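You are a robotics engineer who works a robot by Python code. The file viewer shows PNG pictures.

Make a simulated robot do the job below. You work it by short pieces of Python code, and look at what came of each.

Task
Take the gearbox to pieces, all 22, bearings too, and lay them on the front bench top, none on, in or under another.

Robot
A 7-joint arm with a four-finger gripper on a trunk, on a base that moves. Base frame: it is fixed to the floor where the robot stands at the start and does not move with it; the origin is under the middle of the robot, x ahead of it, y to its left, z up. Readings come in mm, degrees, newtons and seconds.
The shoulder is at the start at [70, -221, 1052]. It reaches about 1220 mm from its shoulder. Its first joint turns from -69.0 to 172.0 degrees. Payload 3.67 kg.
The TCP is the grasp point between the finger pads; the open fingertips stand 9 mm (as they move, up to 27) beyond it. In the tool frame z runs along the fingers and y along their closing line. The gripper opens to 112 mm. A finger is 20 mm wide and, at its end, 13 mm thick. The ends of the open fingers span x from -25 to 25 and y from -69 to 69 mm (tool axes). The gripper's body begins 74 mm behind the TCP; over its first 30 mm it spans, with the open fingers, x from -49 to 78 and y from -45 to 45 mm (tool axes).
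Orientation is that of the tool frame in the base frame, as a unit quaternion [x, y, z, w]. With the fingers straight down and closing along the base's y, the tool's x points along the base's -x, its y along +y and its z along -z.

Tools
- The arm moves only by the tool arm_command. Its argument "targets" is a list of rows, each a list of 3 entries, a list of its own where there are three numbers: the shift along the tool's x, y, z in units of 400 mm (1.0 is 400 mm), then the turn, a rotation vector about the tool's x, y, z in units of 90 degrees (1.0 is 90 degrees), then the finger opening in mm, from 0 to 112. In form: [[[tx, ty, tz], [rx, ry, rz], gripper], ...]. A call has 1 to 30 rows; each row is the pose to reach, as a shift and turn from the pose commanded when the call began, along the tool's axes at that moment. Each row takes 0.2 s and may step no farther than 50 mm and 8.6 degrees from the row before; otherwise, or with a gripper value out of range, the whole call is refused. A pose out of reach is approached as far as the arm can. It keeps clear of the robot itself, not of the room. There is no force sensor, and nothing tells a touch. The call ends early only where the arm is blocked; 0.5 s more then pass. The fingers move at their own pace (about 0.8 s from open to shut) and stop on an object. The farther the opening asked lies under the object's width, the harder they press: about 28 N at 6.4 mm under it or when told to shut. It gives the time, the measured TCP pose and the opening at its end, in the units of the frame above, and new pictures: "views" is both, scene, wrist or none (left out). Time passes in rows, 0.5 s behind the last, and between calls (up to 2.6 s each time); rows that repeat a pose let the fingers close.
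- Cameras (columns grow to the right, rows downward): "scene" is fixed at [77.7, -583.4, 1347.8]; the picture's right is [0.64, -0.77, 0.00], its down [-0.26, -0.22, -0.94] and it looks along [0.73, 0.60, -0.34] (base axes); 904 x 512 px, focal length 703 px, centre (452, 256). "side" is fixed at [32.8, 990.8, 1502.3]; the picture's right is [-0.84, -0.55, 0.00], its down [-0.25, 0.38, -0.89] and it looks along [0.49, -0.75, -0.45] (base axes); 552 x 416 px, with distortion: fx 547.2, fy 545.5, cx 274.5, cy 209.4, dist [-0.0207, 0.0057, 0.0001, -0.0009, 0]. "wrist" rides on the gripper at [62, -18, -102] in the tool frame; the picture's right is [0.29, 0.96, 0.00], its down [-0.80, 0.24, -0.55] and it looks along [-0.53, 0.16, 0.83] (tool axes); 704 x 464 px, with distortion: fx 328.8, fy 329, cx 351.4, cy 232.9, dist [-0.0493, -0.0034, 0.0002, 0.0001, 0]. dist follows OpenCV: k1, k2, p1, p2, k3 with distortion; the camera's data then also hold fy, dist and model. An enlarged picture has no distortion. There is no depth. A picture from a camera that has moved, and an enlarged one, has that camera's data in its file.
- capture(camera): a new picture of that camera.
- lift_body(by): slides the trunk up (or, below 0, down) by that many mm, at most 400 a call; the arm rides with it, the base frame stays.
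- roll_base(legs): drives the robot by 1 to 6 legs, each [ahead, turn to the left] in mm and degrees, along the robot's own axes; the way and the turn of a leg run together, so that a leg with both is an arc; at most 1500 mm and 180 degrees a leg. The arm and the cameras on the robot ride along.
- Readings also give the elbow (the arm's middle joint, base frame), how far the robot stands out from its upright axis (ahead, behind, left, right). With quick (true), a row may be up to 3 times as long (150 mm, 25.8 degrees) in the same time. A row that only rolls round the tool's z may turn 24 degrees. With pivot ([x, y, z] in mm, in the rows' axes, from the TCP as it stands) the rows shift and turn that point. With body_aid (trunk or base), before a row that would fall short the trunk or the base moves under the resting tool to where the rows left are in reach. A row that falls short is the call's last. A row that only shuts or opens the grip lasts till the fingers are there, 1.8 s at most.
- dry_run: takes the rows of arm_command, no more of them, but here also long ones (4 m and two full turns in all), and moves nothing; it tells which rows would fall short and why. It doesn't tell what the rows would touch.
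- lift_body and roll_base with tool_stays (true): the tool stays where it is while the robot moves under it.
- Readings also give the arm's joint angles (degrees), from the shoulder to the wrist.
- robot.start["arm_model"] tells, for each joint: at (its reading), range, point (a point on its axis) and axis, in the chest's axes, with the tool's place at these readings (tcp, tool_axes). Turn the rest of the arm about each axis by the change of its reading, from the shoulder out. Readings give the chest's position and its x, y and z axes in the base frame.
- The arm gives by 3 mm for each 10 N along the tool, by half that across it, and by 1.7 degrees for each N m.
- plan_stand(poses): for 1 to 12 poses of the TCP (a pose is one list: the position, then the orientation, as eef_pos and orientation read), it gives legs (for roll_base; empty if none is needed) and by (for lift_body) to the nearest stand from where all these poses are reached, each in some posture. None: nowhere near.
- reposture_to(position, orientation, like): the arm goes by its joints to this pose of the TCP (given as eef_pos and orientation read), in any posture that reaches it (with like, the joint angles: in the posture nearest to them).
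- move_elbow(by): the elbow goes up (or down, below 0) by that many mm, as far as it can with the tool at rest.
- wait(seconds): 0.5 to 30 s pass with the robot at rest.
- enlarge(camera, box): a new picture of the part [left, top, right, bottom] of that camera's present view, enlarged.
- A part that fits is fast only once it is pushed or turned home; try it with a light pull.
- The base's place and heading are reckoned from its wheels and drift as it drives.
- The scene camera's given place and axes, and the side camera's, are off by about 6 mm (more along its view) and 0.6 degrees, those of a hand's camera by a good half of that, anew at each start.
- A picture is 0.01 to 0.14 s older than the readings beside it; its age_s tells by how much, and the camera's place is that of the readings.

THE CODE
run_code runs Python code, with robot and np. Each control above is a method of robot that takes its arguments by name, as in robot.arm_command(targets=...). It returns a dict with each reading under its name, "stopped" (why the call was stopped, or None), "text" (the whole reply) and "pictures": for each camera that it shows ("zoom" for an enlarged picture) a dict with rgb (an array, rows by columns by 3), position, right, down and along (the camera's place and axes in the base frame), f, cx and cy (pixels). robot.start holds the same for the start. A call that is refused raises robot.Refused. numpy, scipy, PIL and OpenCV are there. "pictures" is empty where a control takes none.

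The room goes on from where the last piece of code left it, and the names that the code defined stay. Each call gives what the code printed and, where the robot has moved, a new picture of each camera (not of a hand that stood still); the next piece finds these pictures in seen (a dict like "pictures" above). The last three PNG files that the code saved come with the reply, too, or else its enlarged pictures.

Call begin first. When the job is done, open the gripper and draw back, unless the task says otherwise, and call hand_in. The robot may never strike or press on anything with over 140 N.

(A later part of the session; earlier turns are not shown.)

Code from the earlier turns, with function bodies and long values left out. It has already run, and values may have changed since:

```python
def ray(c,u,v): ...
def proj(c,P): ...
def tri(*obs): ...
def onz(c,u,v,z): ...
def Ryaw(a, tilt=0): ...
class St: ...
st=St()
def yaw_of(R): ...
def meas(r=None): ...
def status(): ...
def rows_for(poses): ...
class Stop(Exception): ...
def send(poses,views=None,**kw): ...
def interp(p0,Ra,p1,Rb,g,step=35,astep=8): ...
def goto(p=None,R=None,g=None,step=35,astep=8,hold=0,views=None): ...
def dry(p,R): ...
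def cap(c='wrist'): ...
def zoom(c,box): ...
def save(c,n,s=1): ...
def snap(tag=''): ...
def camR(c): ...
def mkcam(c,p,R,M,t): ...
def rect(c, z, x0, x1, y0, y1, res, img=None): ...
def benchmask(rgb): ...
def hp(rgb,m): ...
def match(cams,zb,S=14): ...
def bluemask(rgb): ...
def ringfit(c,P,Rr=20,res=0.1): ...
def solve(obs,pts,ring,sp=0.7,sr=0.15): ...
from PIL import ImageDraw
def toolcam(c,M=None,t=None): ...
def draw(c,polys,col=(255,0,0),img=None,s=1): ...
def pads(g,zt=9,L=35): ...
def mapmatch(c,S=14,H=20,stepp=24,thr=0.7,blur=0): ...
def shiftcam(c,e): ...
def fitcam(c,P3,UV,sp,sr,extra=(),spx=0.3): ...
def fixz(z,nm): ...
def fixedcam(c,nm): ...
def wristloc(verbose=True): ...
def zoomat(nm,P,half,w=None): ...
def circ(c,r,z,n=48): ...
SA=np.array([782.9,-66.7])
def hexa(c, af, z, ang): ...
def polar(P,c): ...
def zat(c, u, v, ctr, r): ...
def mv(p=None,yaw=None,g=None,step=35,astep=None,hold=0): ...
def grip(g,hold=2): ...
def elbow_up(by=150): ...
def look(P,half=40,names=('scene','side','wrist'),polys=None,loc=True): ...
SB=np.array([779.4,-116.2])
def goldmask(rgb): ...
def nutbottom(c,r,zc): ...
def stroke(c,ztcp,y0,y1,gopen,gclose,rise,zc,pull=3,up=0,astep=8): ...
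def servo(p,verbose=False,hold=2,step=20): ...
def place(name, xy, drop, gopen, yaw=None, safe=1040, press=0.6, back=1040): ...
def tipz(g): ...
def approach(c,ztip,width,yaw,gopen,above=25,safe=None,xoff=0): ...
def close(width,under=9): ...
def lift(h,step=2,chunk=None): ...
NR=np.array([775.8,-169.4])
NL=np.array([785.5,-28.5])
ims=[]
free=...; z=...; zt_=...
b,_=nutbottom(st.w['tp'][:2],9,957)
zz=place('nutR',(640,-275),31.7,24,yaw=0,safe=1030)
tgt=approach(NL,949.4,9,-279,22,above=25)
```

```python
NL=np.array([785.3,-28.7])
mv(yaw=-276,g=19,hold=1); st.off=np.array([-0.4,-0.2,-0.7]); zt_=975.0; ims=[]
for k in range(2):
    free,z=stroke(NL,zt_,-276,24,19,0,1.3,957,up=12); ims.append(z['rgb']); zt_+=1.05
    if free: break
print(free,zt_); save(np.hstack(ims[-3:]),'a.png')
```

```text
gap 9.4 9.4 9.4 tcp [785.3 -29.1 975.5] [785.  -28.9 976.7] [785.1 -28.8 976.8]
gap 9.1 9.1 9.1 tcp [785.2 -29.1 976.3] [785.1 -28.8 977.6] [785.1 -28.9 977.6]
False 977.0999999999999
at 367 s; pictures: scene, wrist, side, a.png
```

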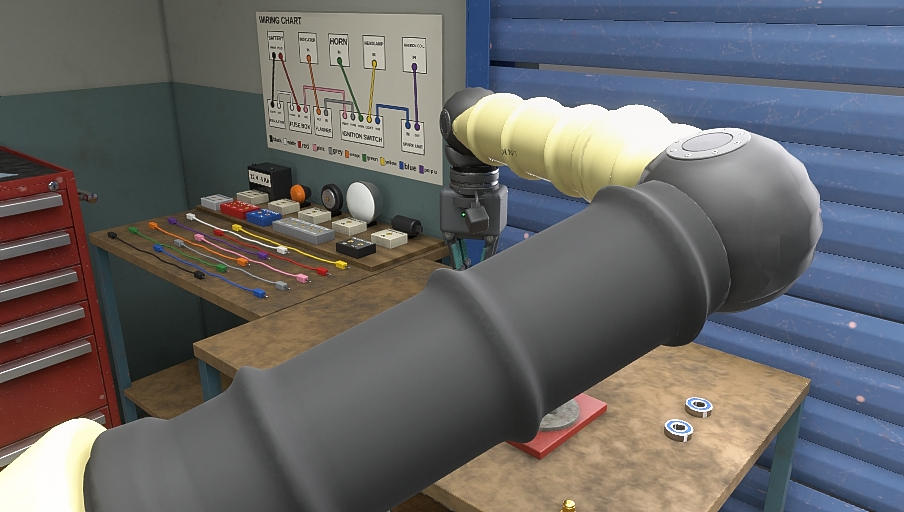

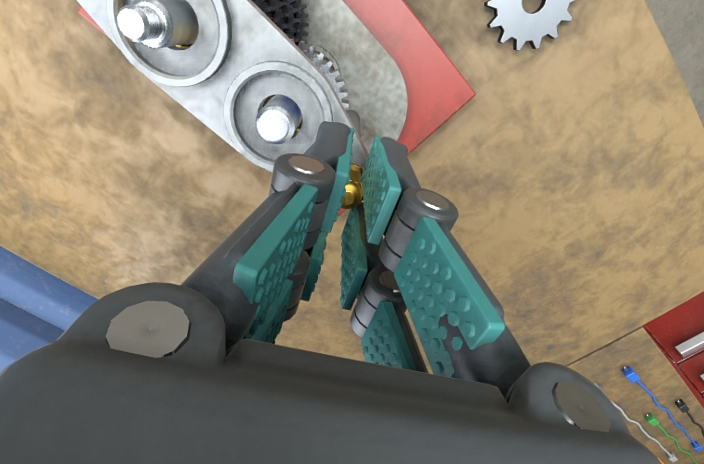

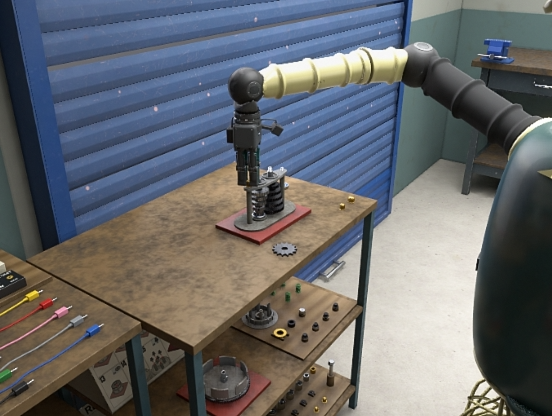

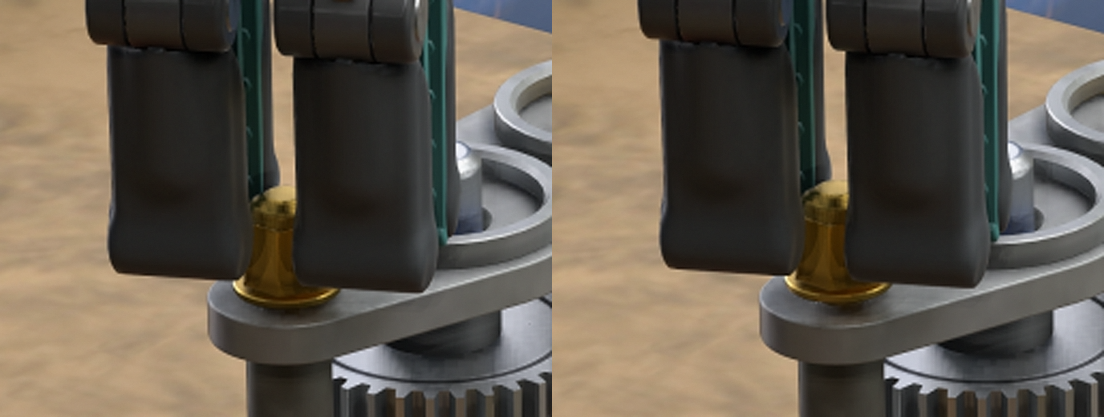

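```python
ims=[]; zt_-=1.0
for k in range(5):
    free,z=stroke(NL,zt_,-276,24,19,0,1.3,957,up=12); ims.append(z['rgb']); zt_+=1.0
    if free: break
print(free,zt_); save(np.hstack(ims[-3:]),'a.png')
b,_=nutbottom(st.w['tp'][:2],9,957); dropL=st.w['tp'][2]-b; print('drop by picture',dropL)
```

```text
gap 9.0 9.0 9.0 tcp [785.2 -29.2 976. ] [785.1 -28.8 977.3] [785.1 -28.7 977.3]
gap 8.9 8.9 8.9 tcp [785.2 -29.  977.2] [785.1 -28.8 978.4] [785.1 -28.7 978.4]
gap 9.3 9.3 9.3 tcp [785.2 -29.1 978. ] [785.5 -28.7 979.9] [786.1 -28.1 982.8]
True 979.0999999999999
drop by picture 30.616554662094813
at 417 s; pictures: scene, wrist, side, a.png
```

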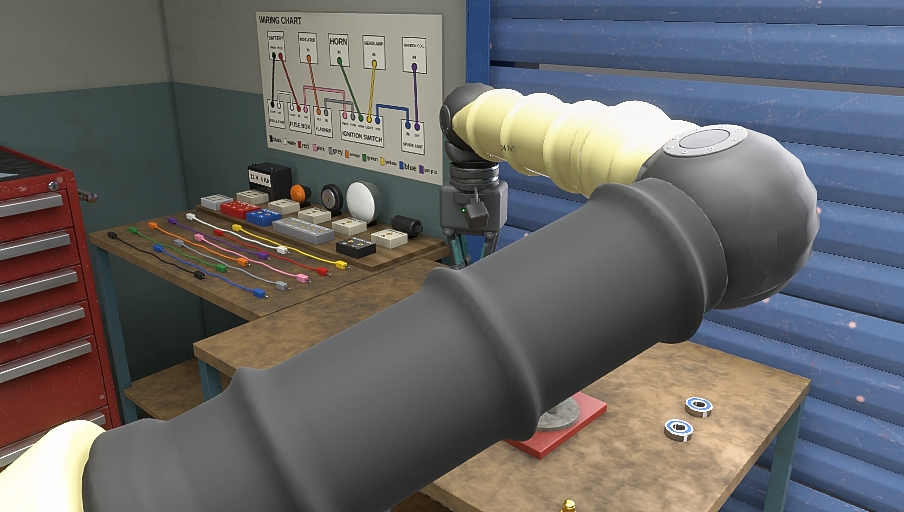

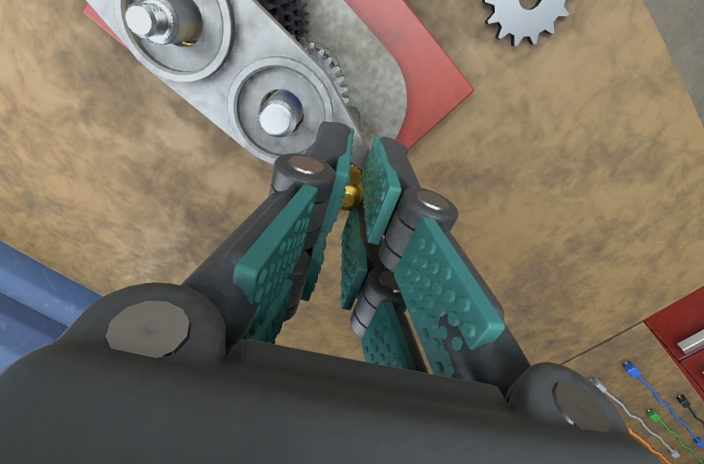

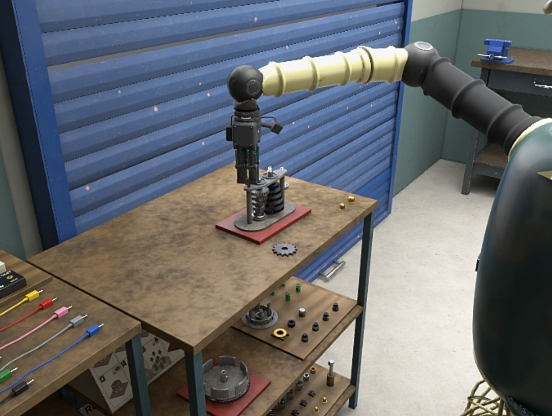

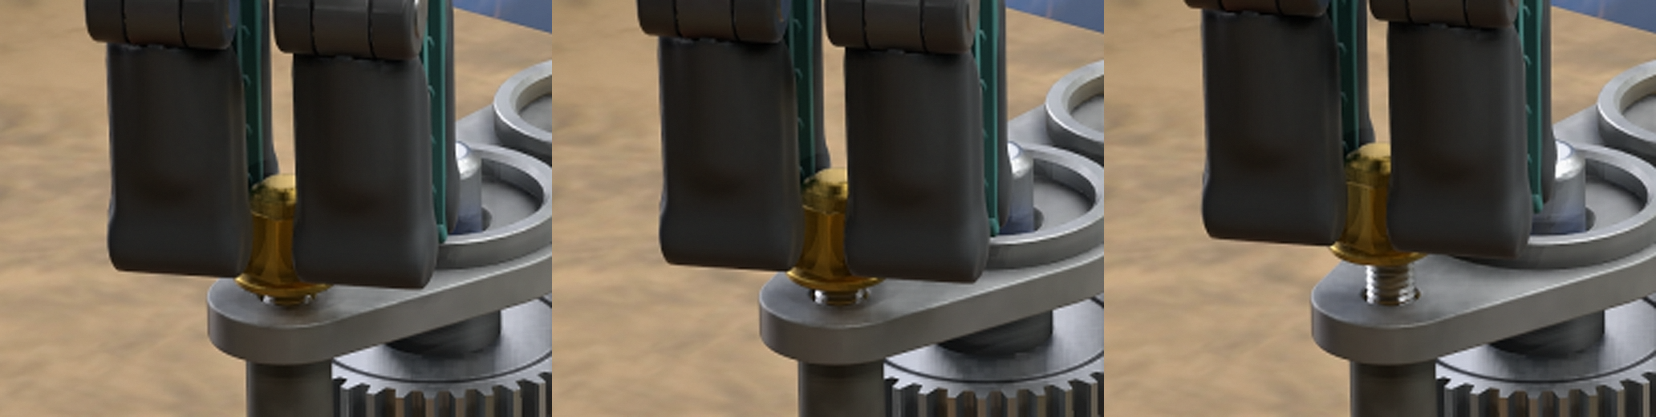

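```python
mv(st.p+[0,0,12],step=3); mv(st.p+[0,0,35],hold=1); print(st.r['finger_gap'])
zz=place('nutL',(640,-220),30.6,24,yaw=0,safe=1030); save(zz,'a.png')
ax=(NL-NR)/np.linalg.norm(NL-NR); print(np.degrees(np.arctan2(ax[1],ax[0])))
PC=(SA+SB)/2-ax*3
approach(PC,937.4,44,-93.9,62,above=40)
close(44)
ok=lift(9,chunk=3)
zs=look([*PC,950],55,names=('scene','wrist'))
```

```text
9.3
nutL gap 9.3 tcp at set-down [ 641.7 -220.6  851. ] aim z 850.7
86.13727781743563
at [780.2 -94.7 963.2] aim [780.9 -94.4 963.7]
closed gap 47.4 tcp [780.  -95.1 963.1]
lift 3.0 lag -0.6 tcp [779.8 -95.  966.6] gap 47.4
lift 6.0 lag 0.8 tcp [779.9 -94.5 968.2] gap 47.4
lift 9.0 lag 0.7 tcp [779.7 -95.2 971.4] gap 47.4
loc n 116 med 0.11 tcp [779.7 -95.2 971.4] vs cmd [1.  0.5 0.3] [0.19, -0.22, -0.02]
at 442 s; pictures: scene, wrist, side, a.png, z_scene.png, z_wrist.png
```

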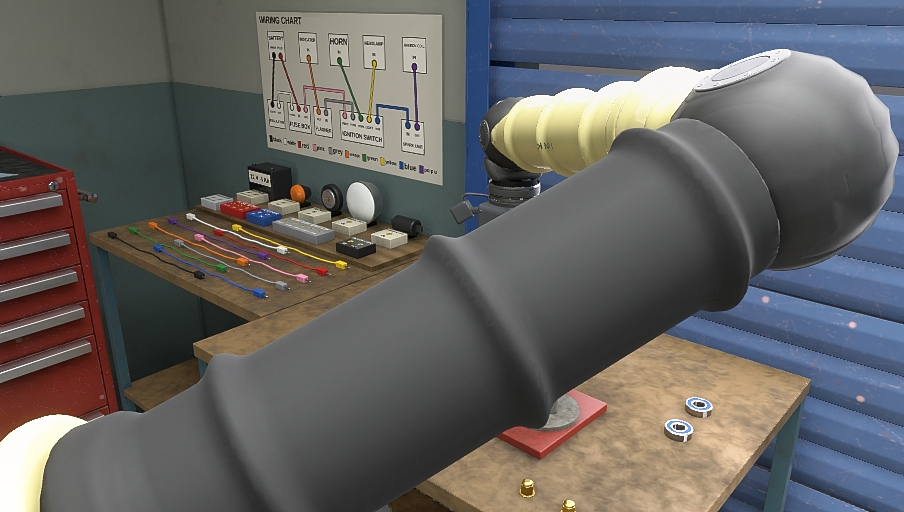

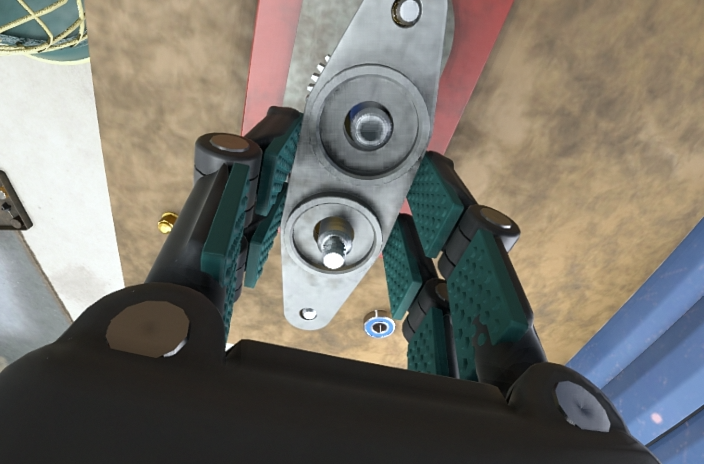

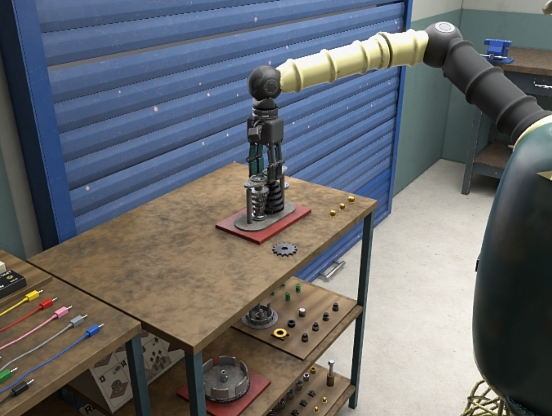

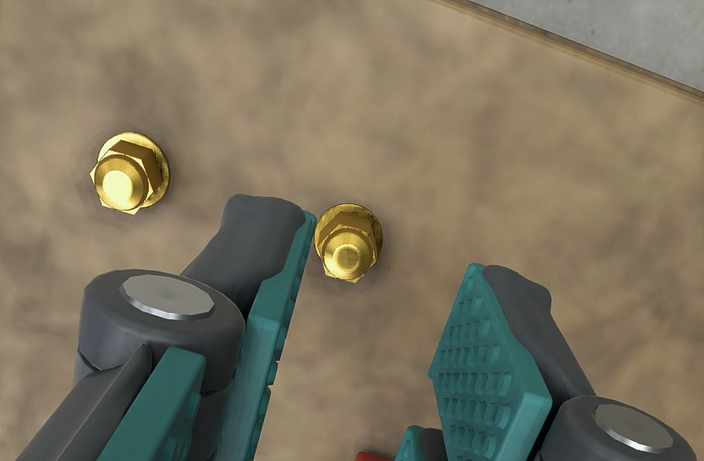

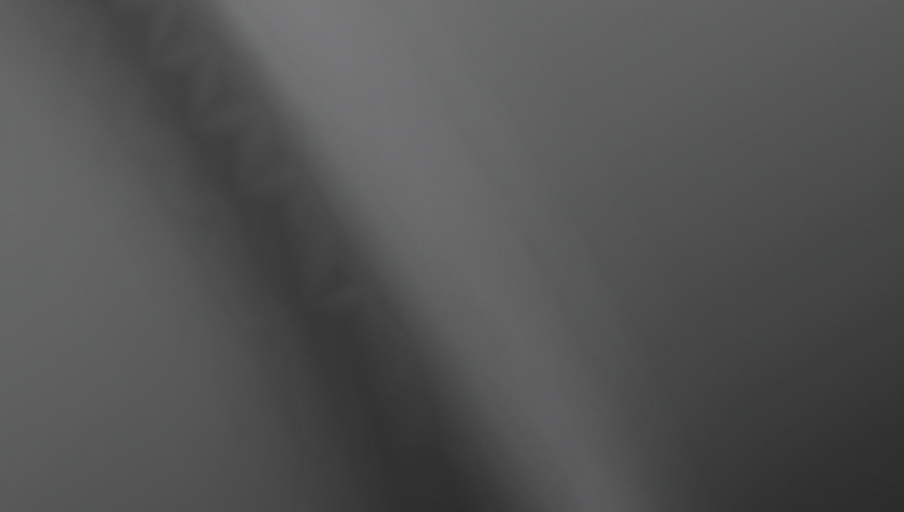

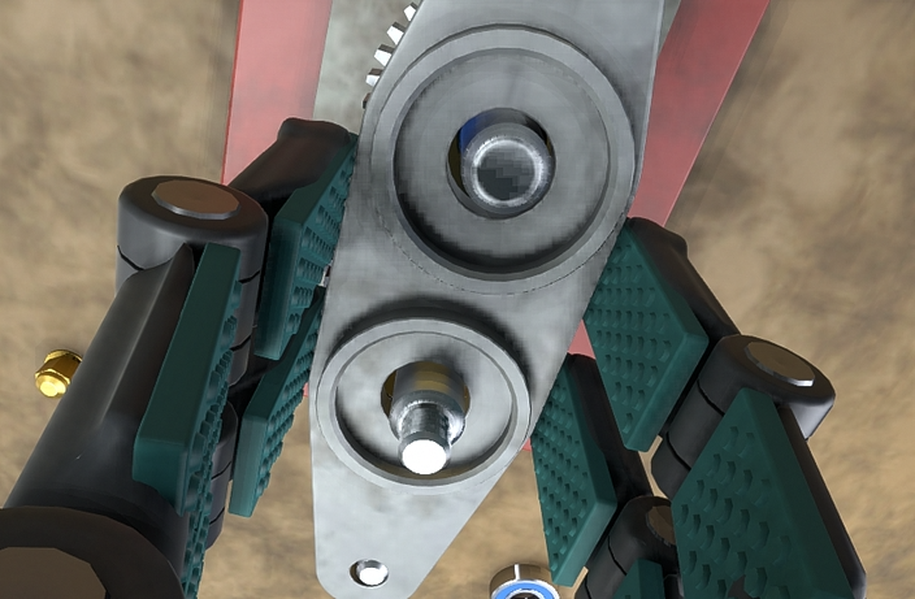

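```python
ok=lift(36,chunk=12)
z1=zoomat('side',[*PC,965],55); save(z1,'b.png',1.5)
if ok:
    zz=place('plate',(935,-110),963.1-937.0,60,yaw=-93.9,safe=1025); save(zz,'a.png')
    mv([750,-95,1030],yaw=-3.9,g=70); print(elbow_up(300))
    zs=look([*PC,920],50,names=('scene',))
```

```text
lift 12.0 lag -0.8 tcp [779.6 -95.  984.2] gap 47.4
lift 24.0 lag -1.1 tcp [779.4 -95.  996.5] gap 47.4
lift 36.0 lag -1.7 tcp [ 778.7  -95.6 1009.1] gap 47.4
plate gap 47.4 tcp at set-down [ 935.1 -108.5  847.5] aim z 846.2
[362.5, -266.4, 1483.5]
at 464 s; pictures: scene, wrist, side, b.png, a.png, z_scene.png
```

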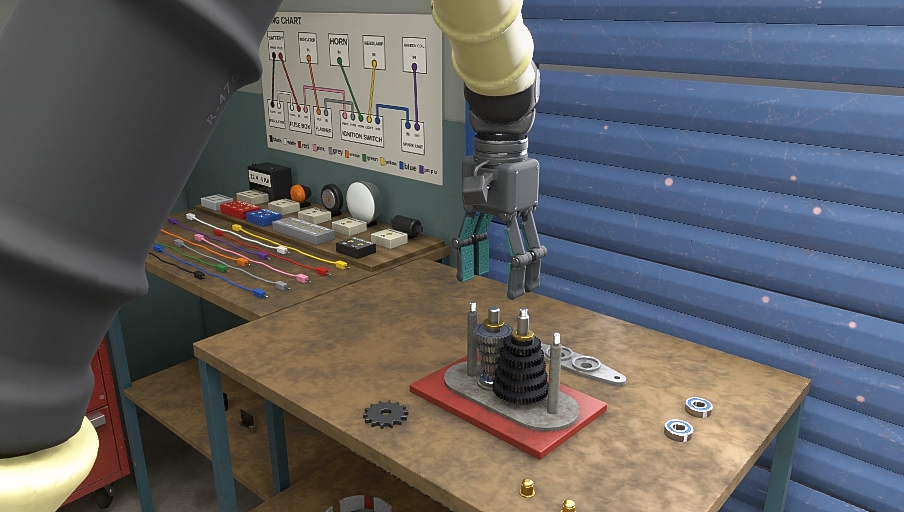

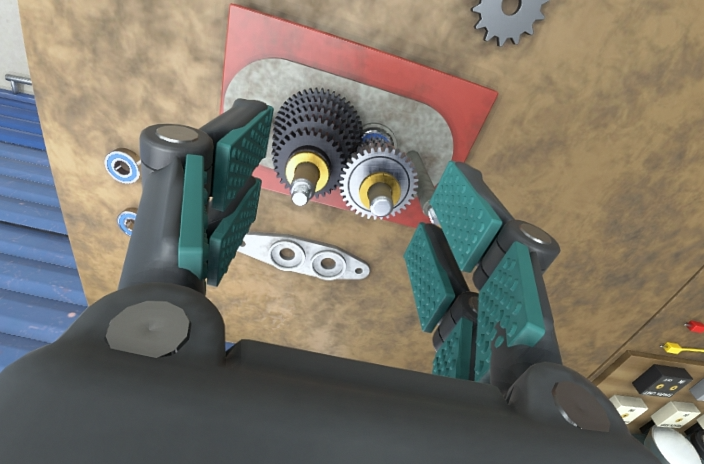

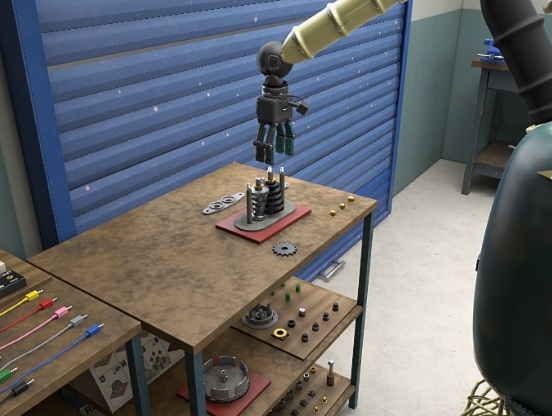

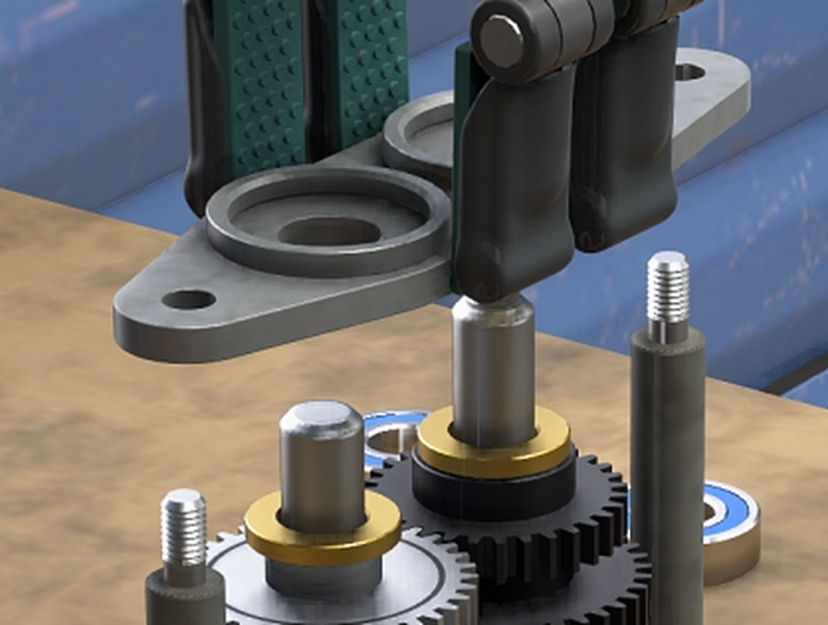

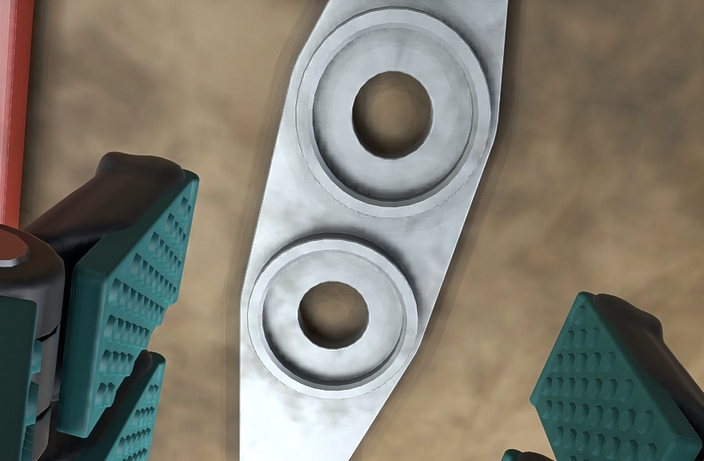

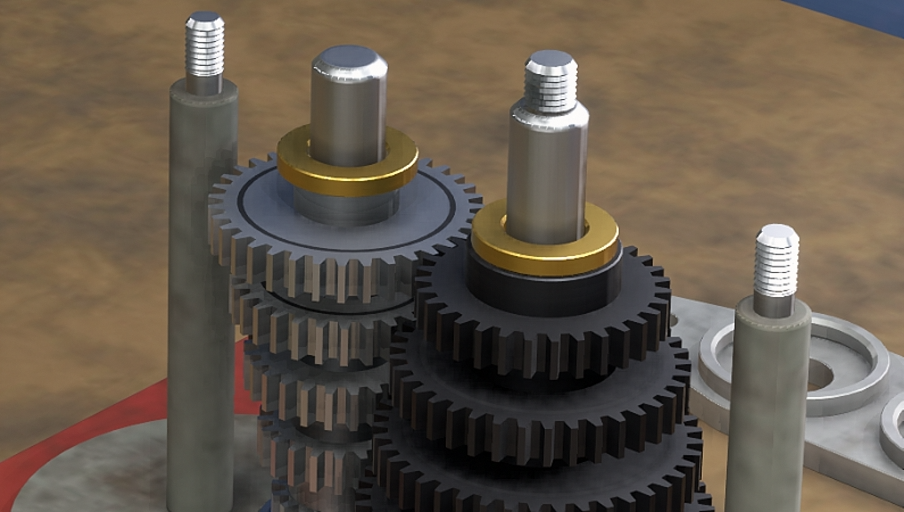

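```python
z=zs[0]
def rad(c,u0,u1,v,ctr,zz):
    dep=(np.array([*ctr,zz])-c['position'])@c['along']; return (u1-u0)/2*dep/c['f']
print('washer r',rad(z,277,419,0,SA,935),rad(z,471,620,0,SB,935),'hub',rad(z,294,400,0,SA,930),rad(z,467,622,0,SB,930),'gear',rad(z,208,486,0,SA,920),rad(z,415,672,0,SB,920))
print('wA',zat(z,347,178,SA,14),zat(z,347,196,SA,14),'hub',zat(z,347,227,SA,10.5),'gear',zat(z,343,261,SA,27.5),zat(z,343,303,SA,27.5),zat(z,343,329,SA,24),zat(z,343,369,SA,24))
print('wB',zat(z,545,258,SB,14),zat(z,545,276,SB,14),'hub',zat(z,545,280,SB,15),zat(z,545,317,SB,15),'gear',zat(z,545,337,SB,25),zat(z,545,380,SB,25),zat(z,545,424,SB,29),zat(z,545,467,SB,29))
zf=zoomat('scene',[*PC,895],65); zsd=zoomat('side',[*PC,895],65)
def ticks(c,ctr,r,z0,z1,img,s,col):
    d=np.array(c['position'][:2])-ctr; d/=np.linalg.norm(d); dr=ImageDraw.Draw(img)
    for zz in range(z0,z1+1,5):
        rr=r(zz) if callable(r) else r
        u,v=(proj(c,[*(ctr+d*rr),zz])[0]+0.5)*s-0.5
        dr.line([(u-6,v),(u+6,v)],fill=col); 
        if zz%10==0: dr.text((u+8,v-5),str(zz),fill=col)
polys=[circ(SB,r,zz) for r,zz in ((25,924),(29,908),(32,892),(35,876),(39,860))]+[circ(SA,r,zz) for r,zz in ((27.5,924),(24,908),(21,892),(17.5,876),(13.5,860))]
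draw(zf,polys,s=1.6).save('a.png'); draw(zsd,polys,s=2.2).save('b.png')
```

```text
washer r 14.051239349882428 14.243114170004585 hub 10.507829693837238 14.844264640007037 gear 27.657282265286046 24.704281084871322
wA [771.7 -75.1 935.5] [771.8 -75.2 931.6] hub [774.7 -73.2 923.2] gear [760.6 -82.7 924.3] [760.7 -82.9 915.2] [763.6 -80.9 907.8] [763.7 -81.  899. ]
wB [ 768.  -124.3  935.4] [ 768.1 -124.4  931.6] hub [ 767.2 -125.   931.3] [ 767.4 -125.2  923.5] gear [ 759.1 -130.8  924.5] [ 759.3 -131.1  915.4] [ 756.1 -133.5  908.3] [ 756.3 -133.8  899.2]
at 464 s; pictures: a.png, b.png
```

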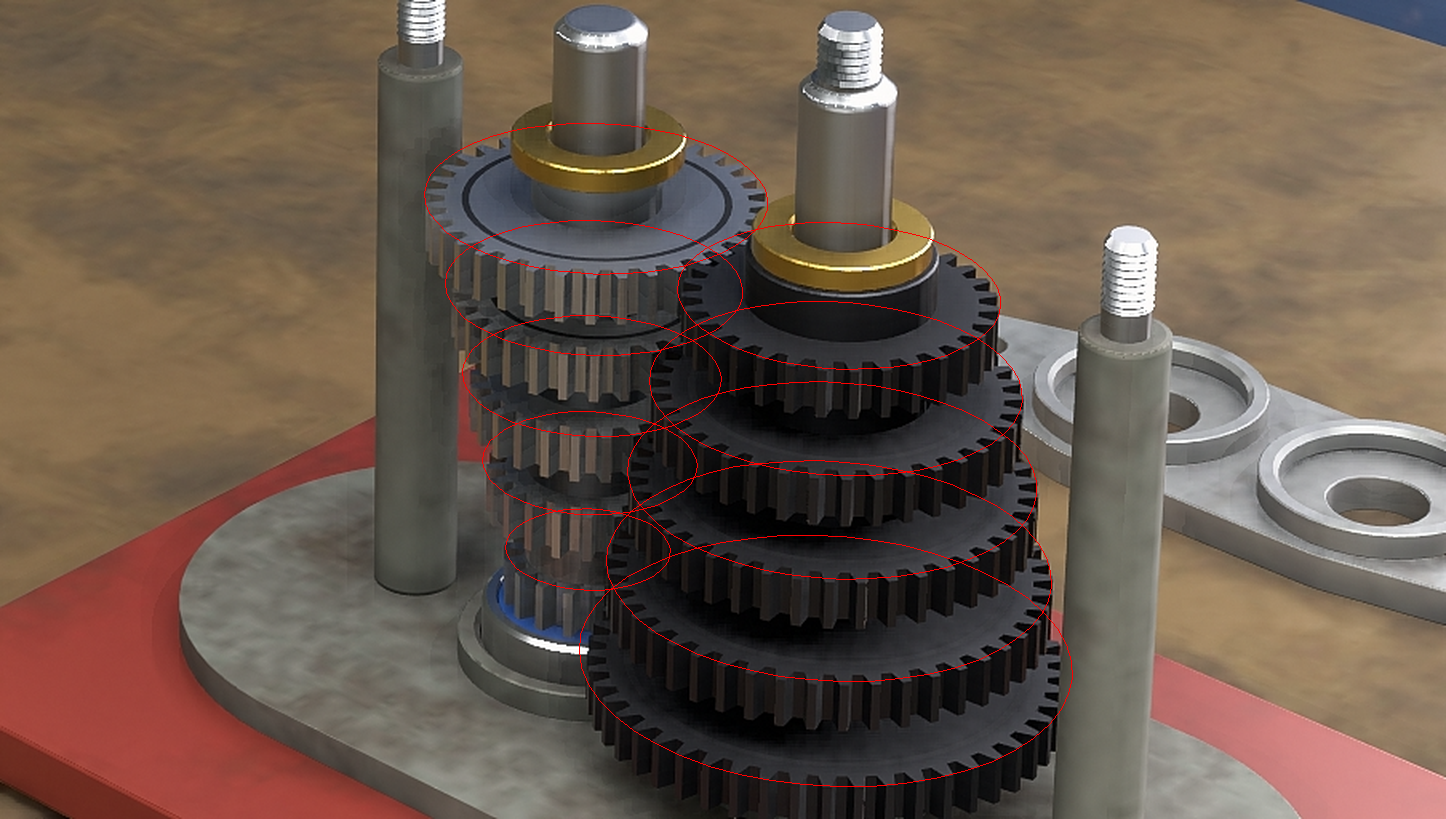

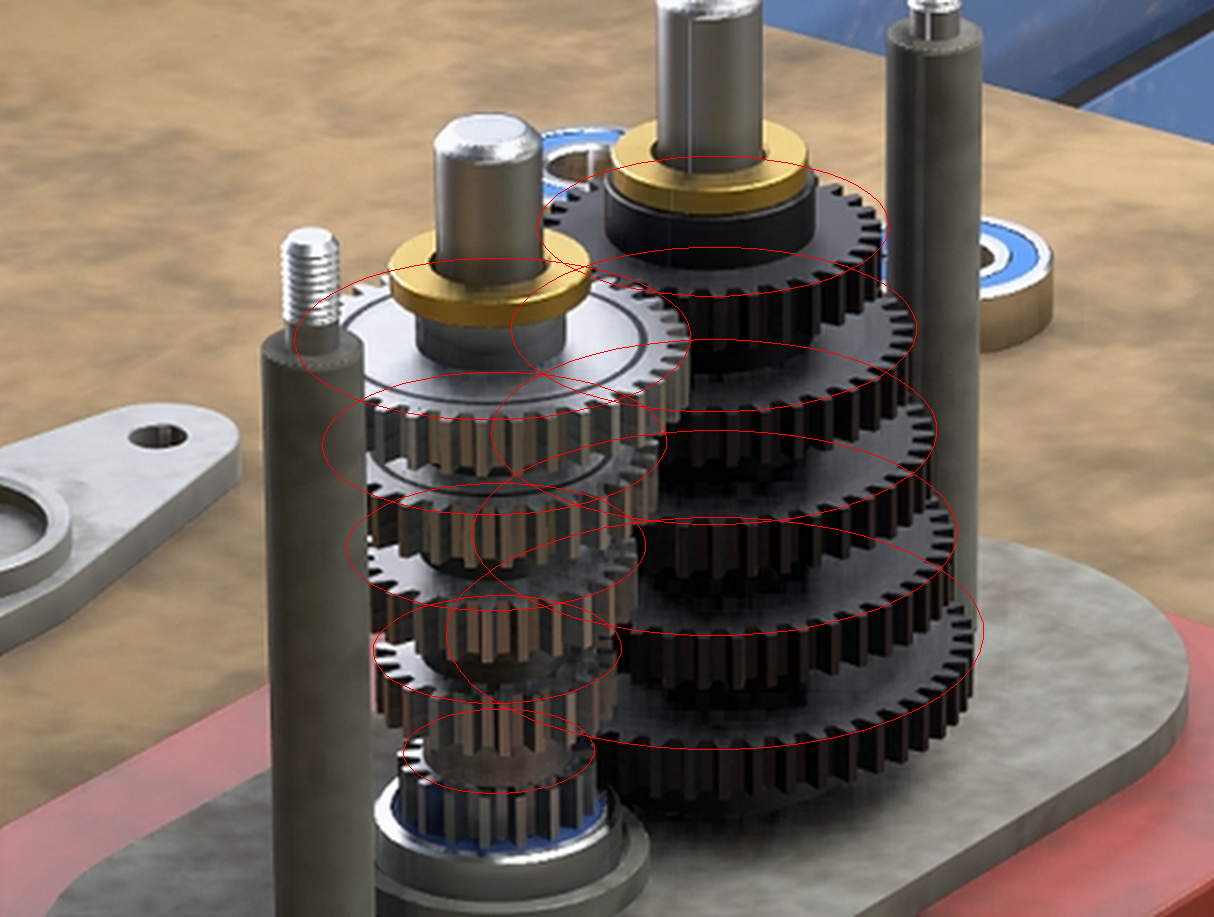

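```python
SA=np.array([782.8,-66.8])
approach(SA,931.0,26,-93.9,42,above=45)
close(28)
ok=lift(6,chunk=3) and lift(30,chunk=15)
zs=look([*SA,960],35,names=('side','wrist'))
```

```text
at [782.8 -67.1 957. ] aim [782.8 -66.8 957.6]
closed gap 26.3 tcp [783.1 -67.9 957.3]
lift 3.0 lag 0.1 tcp [783.2 -67.5 960.3] gap 26.3
lift 6.0 lag -0.1 tcp [783.1 -67.8 963.4] gap 26.3
lift 15.0 lag 0.9 tcp [782.6 -67.1 977.5] gap 26.3
lift 30.0 lag 0.3 tcp [783.6 -67.2 993.1] gap 26.3
loc n 117 med 0.09 tcp [783.6 -67.2 993.1] vs cmd [0.9 0.5 1. ] [0.04, 0.1, -0.02]
at 477 s; pictures: scene, wrist, side, z_side.png, z_wrist.png
```

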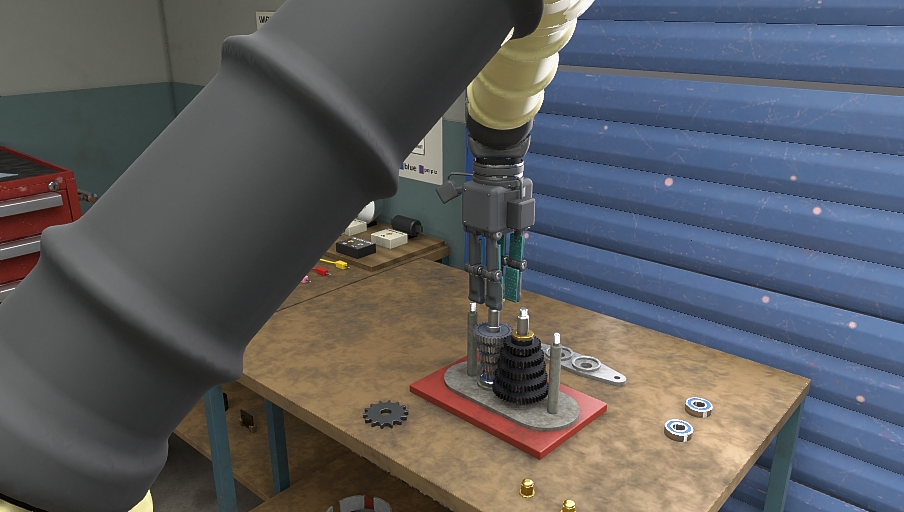

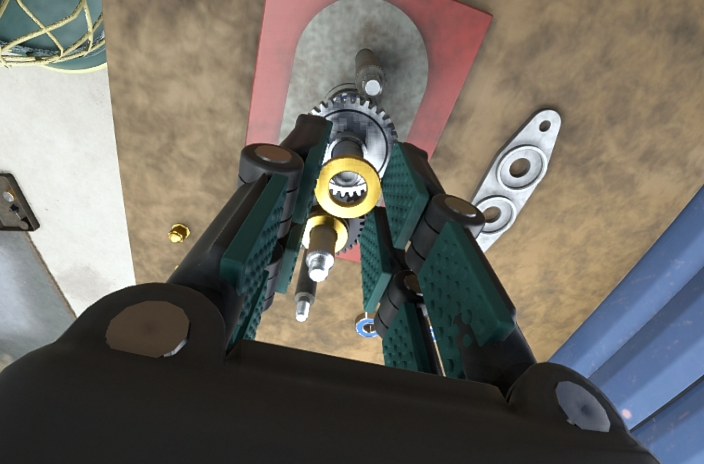

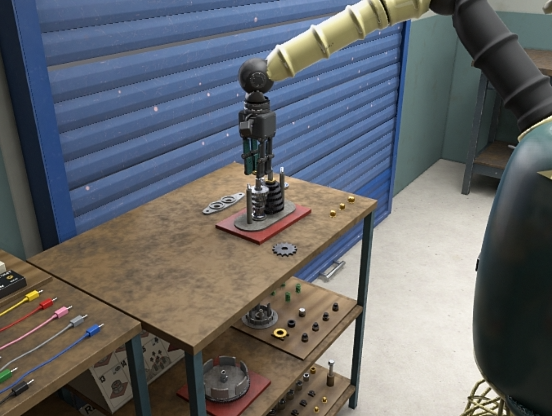

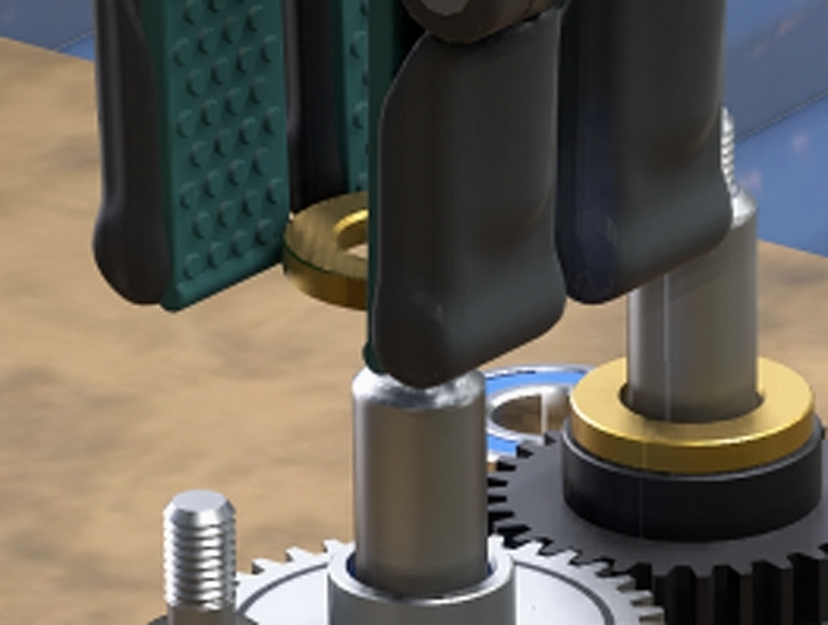

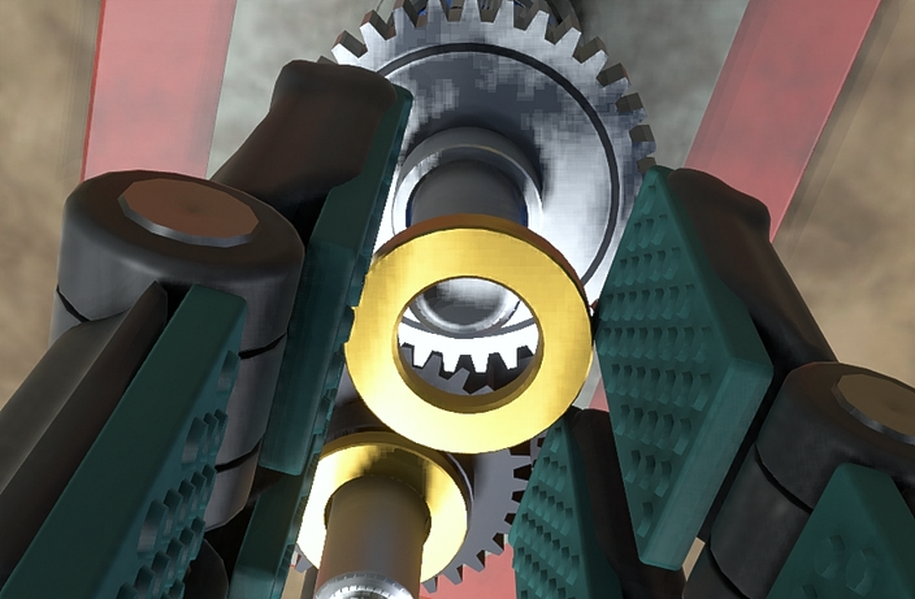

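```python
zz=place('washerA',(645,-150),26.7,38,yaw=-93.9,safe=1020,press=0.4,back=1030); save(zz,'a.png')
approach(SB,932.0,26,-93.9,42,above=55)
g=close(28)
if g<27.3:
    ok=lift(6,chunk=3) and lift(42,chunk=14)
zs=look([*SB,st.p[2]-35],40,names=('side','wrist'))
```

```text
washerA gap 26.3 tcp at set-down [ 644.2 -150.   848. ] aim z 846.8
at [ 779.2 -116.5  957.8] aim [ 779.4 -116.2  958.6]
closed gap 25.8 tcp [ 779.7 -116.5  958.5]
lift 3.0 lag 0.4 tcp [ 779.7 -116.6  961. ] gap 25.8
lift 6.0 lag 0.4 tcp [ 779.7 -116.3  964. ] gap 25.8
lift 14.0 lag -0.0 tcp [ 779.6 -116.3  978.1] gap 25.8
lift 28.0 lag -0.8 tcp [ 779.4 -116.6  992.9] gap 25.8
lift 42.0 lag -0.3 tcp [ 779.1 -116.8 1006.3] gap 25.8
loc n 98 med 0.08 tcp [ 779.1 -116.8 1006.3] vs cmd [0.5 0.3 1. ] [0.3, 0.02, 0.03]
at 503 s; pictures: scene, wrist, side, a.png, z_side.png, z_wrist.png
```

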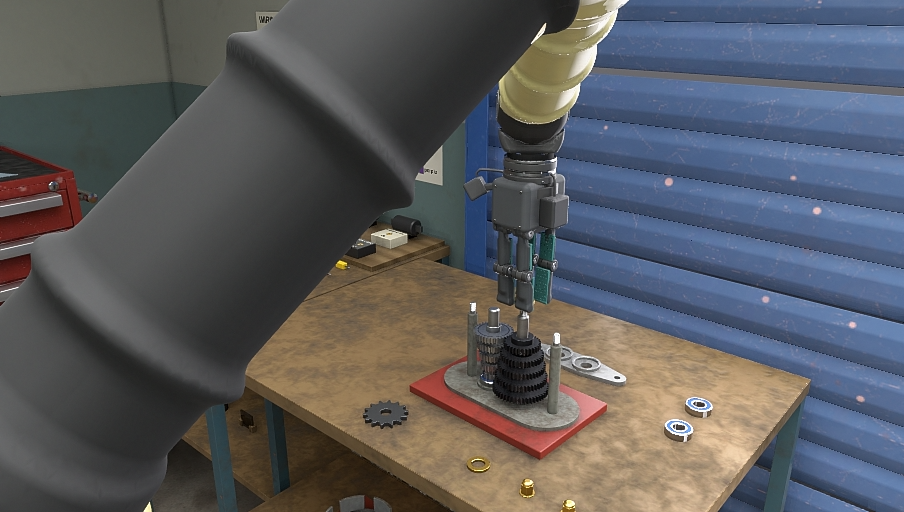

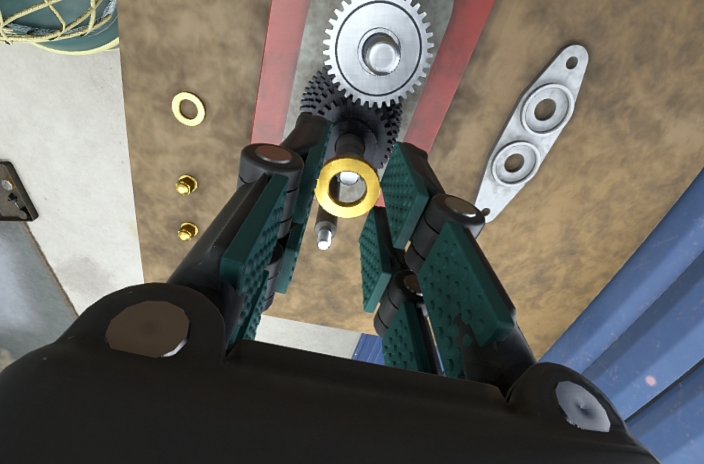

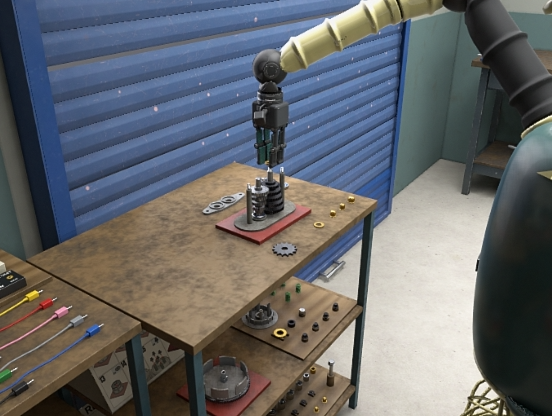

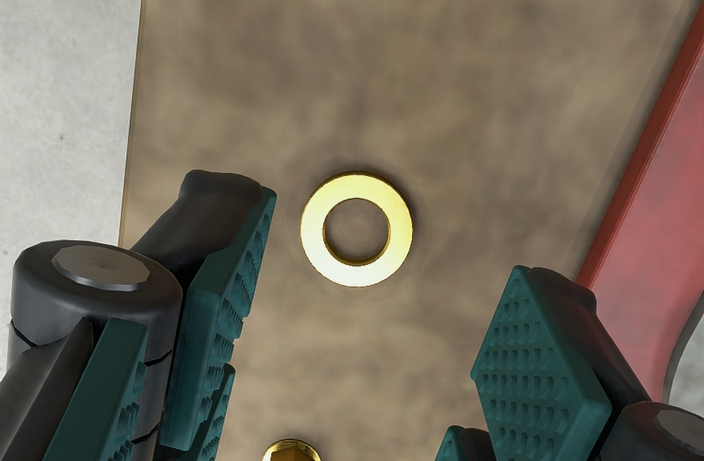

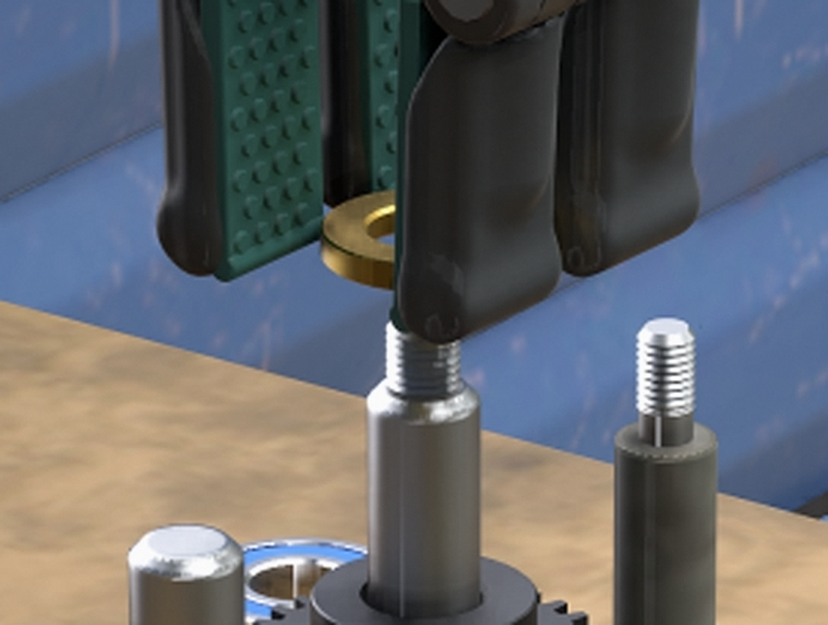

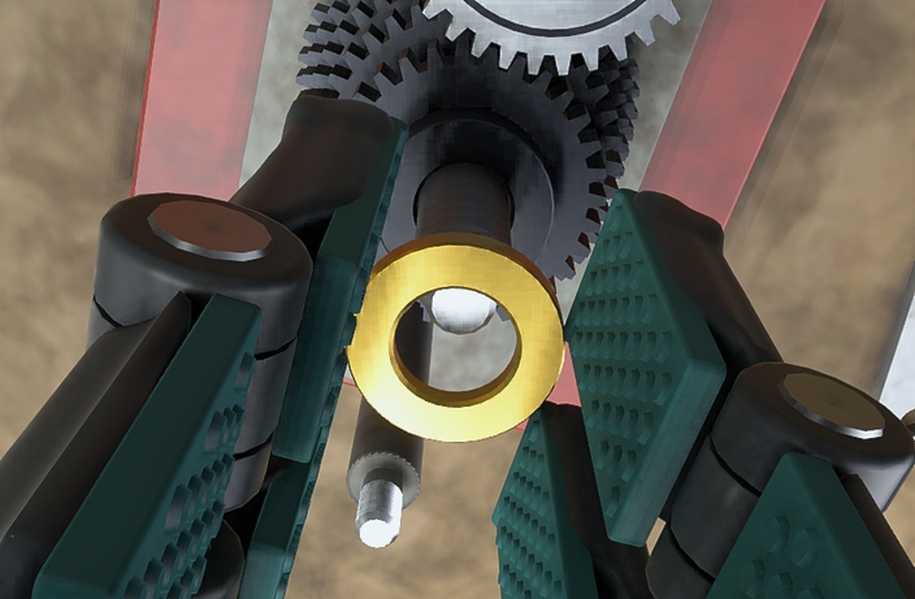

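```python
zz=place('washerB',(645,-85),27.6,38,yaw=-93.9,safe=1020,press=0.4,back=1030); save(zz,'a.png')
def pickgear(c,zbot,r,ztop,tip=1.8):
    w=2*np.sqrt(r*r-25)
    approach(c,zbot+tip,w,-93.9,2*r+12,above=max(30,ztop+8-zbot))
    g=close(w,under=11)
    st.drop=st.zgrip-zbot
    if abs(g-w)>6: print('odd gap',g,w); return False
    ok=lift(4,chunk=4) and lift(8,chunk=8)
    if not ok: return False
    h=ztop+8-zbot-12
    return lift(h,step=3,chunk=h/np.ceil(h/15))
ok=pickgear(SB,915.3,24.7,970); print(ok,st.drop)
zs=look([*SB,st.p[2]-40],50,names=('side','wrist'))
```

```text
washerB gap 25.8 tcp at set-down [646.1 -84.3 847.7] aim z 847.7
at [ 778.8 -115.8  941.9] aim [ 779.4 -116.2  943.1]
closed gap 43.6 tcp [ 779.  -116.1  942.1]
lift 4.0 lag -0.2 tcp [ 779.2 -116.5  946.3] gap 43.6
lift 8.0 lag -1.1 tcp [ 779.2 -116.4  955.5] gap 43.6
lift 12.7 lag 0.6 tcp [ 779.4 -115.8  967.5] gap 43.6
lift 25.4 lag 0.9 tcp [ 779.3 -115.8  979.9] gap 43.6
lift 38.0 lag 0.5 tcp [ 779.1 -117.1  993. ] gap 43.6
lift 50.7 lag -0.2 tcp [ 779.9 -116.1 1006.4] gap 43.6
True 26.82899675954502
loc n 97 med 0.1 tcp [ 779.9 -116.1 1006.4] vs cmd [1.7 0.9 1.6] [0.26, 0.07, 0.03]
at 528 s; pictures: scene, wrist, side, a.png, z_side.png, z_wrist.png
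```

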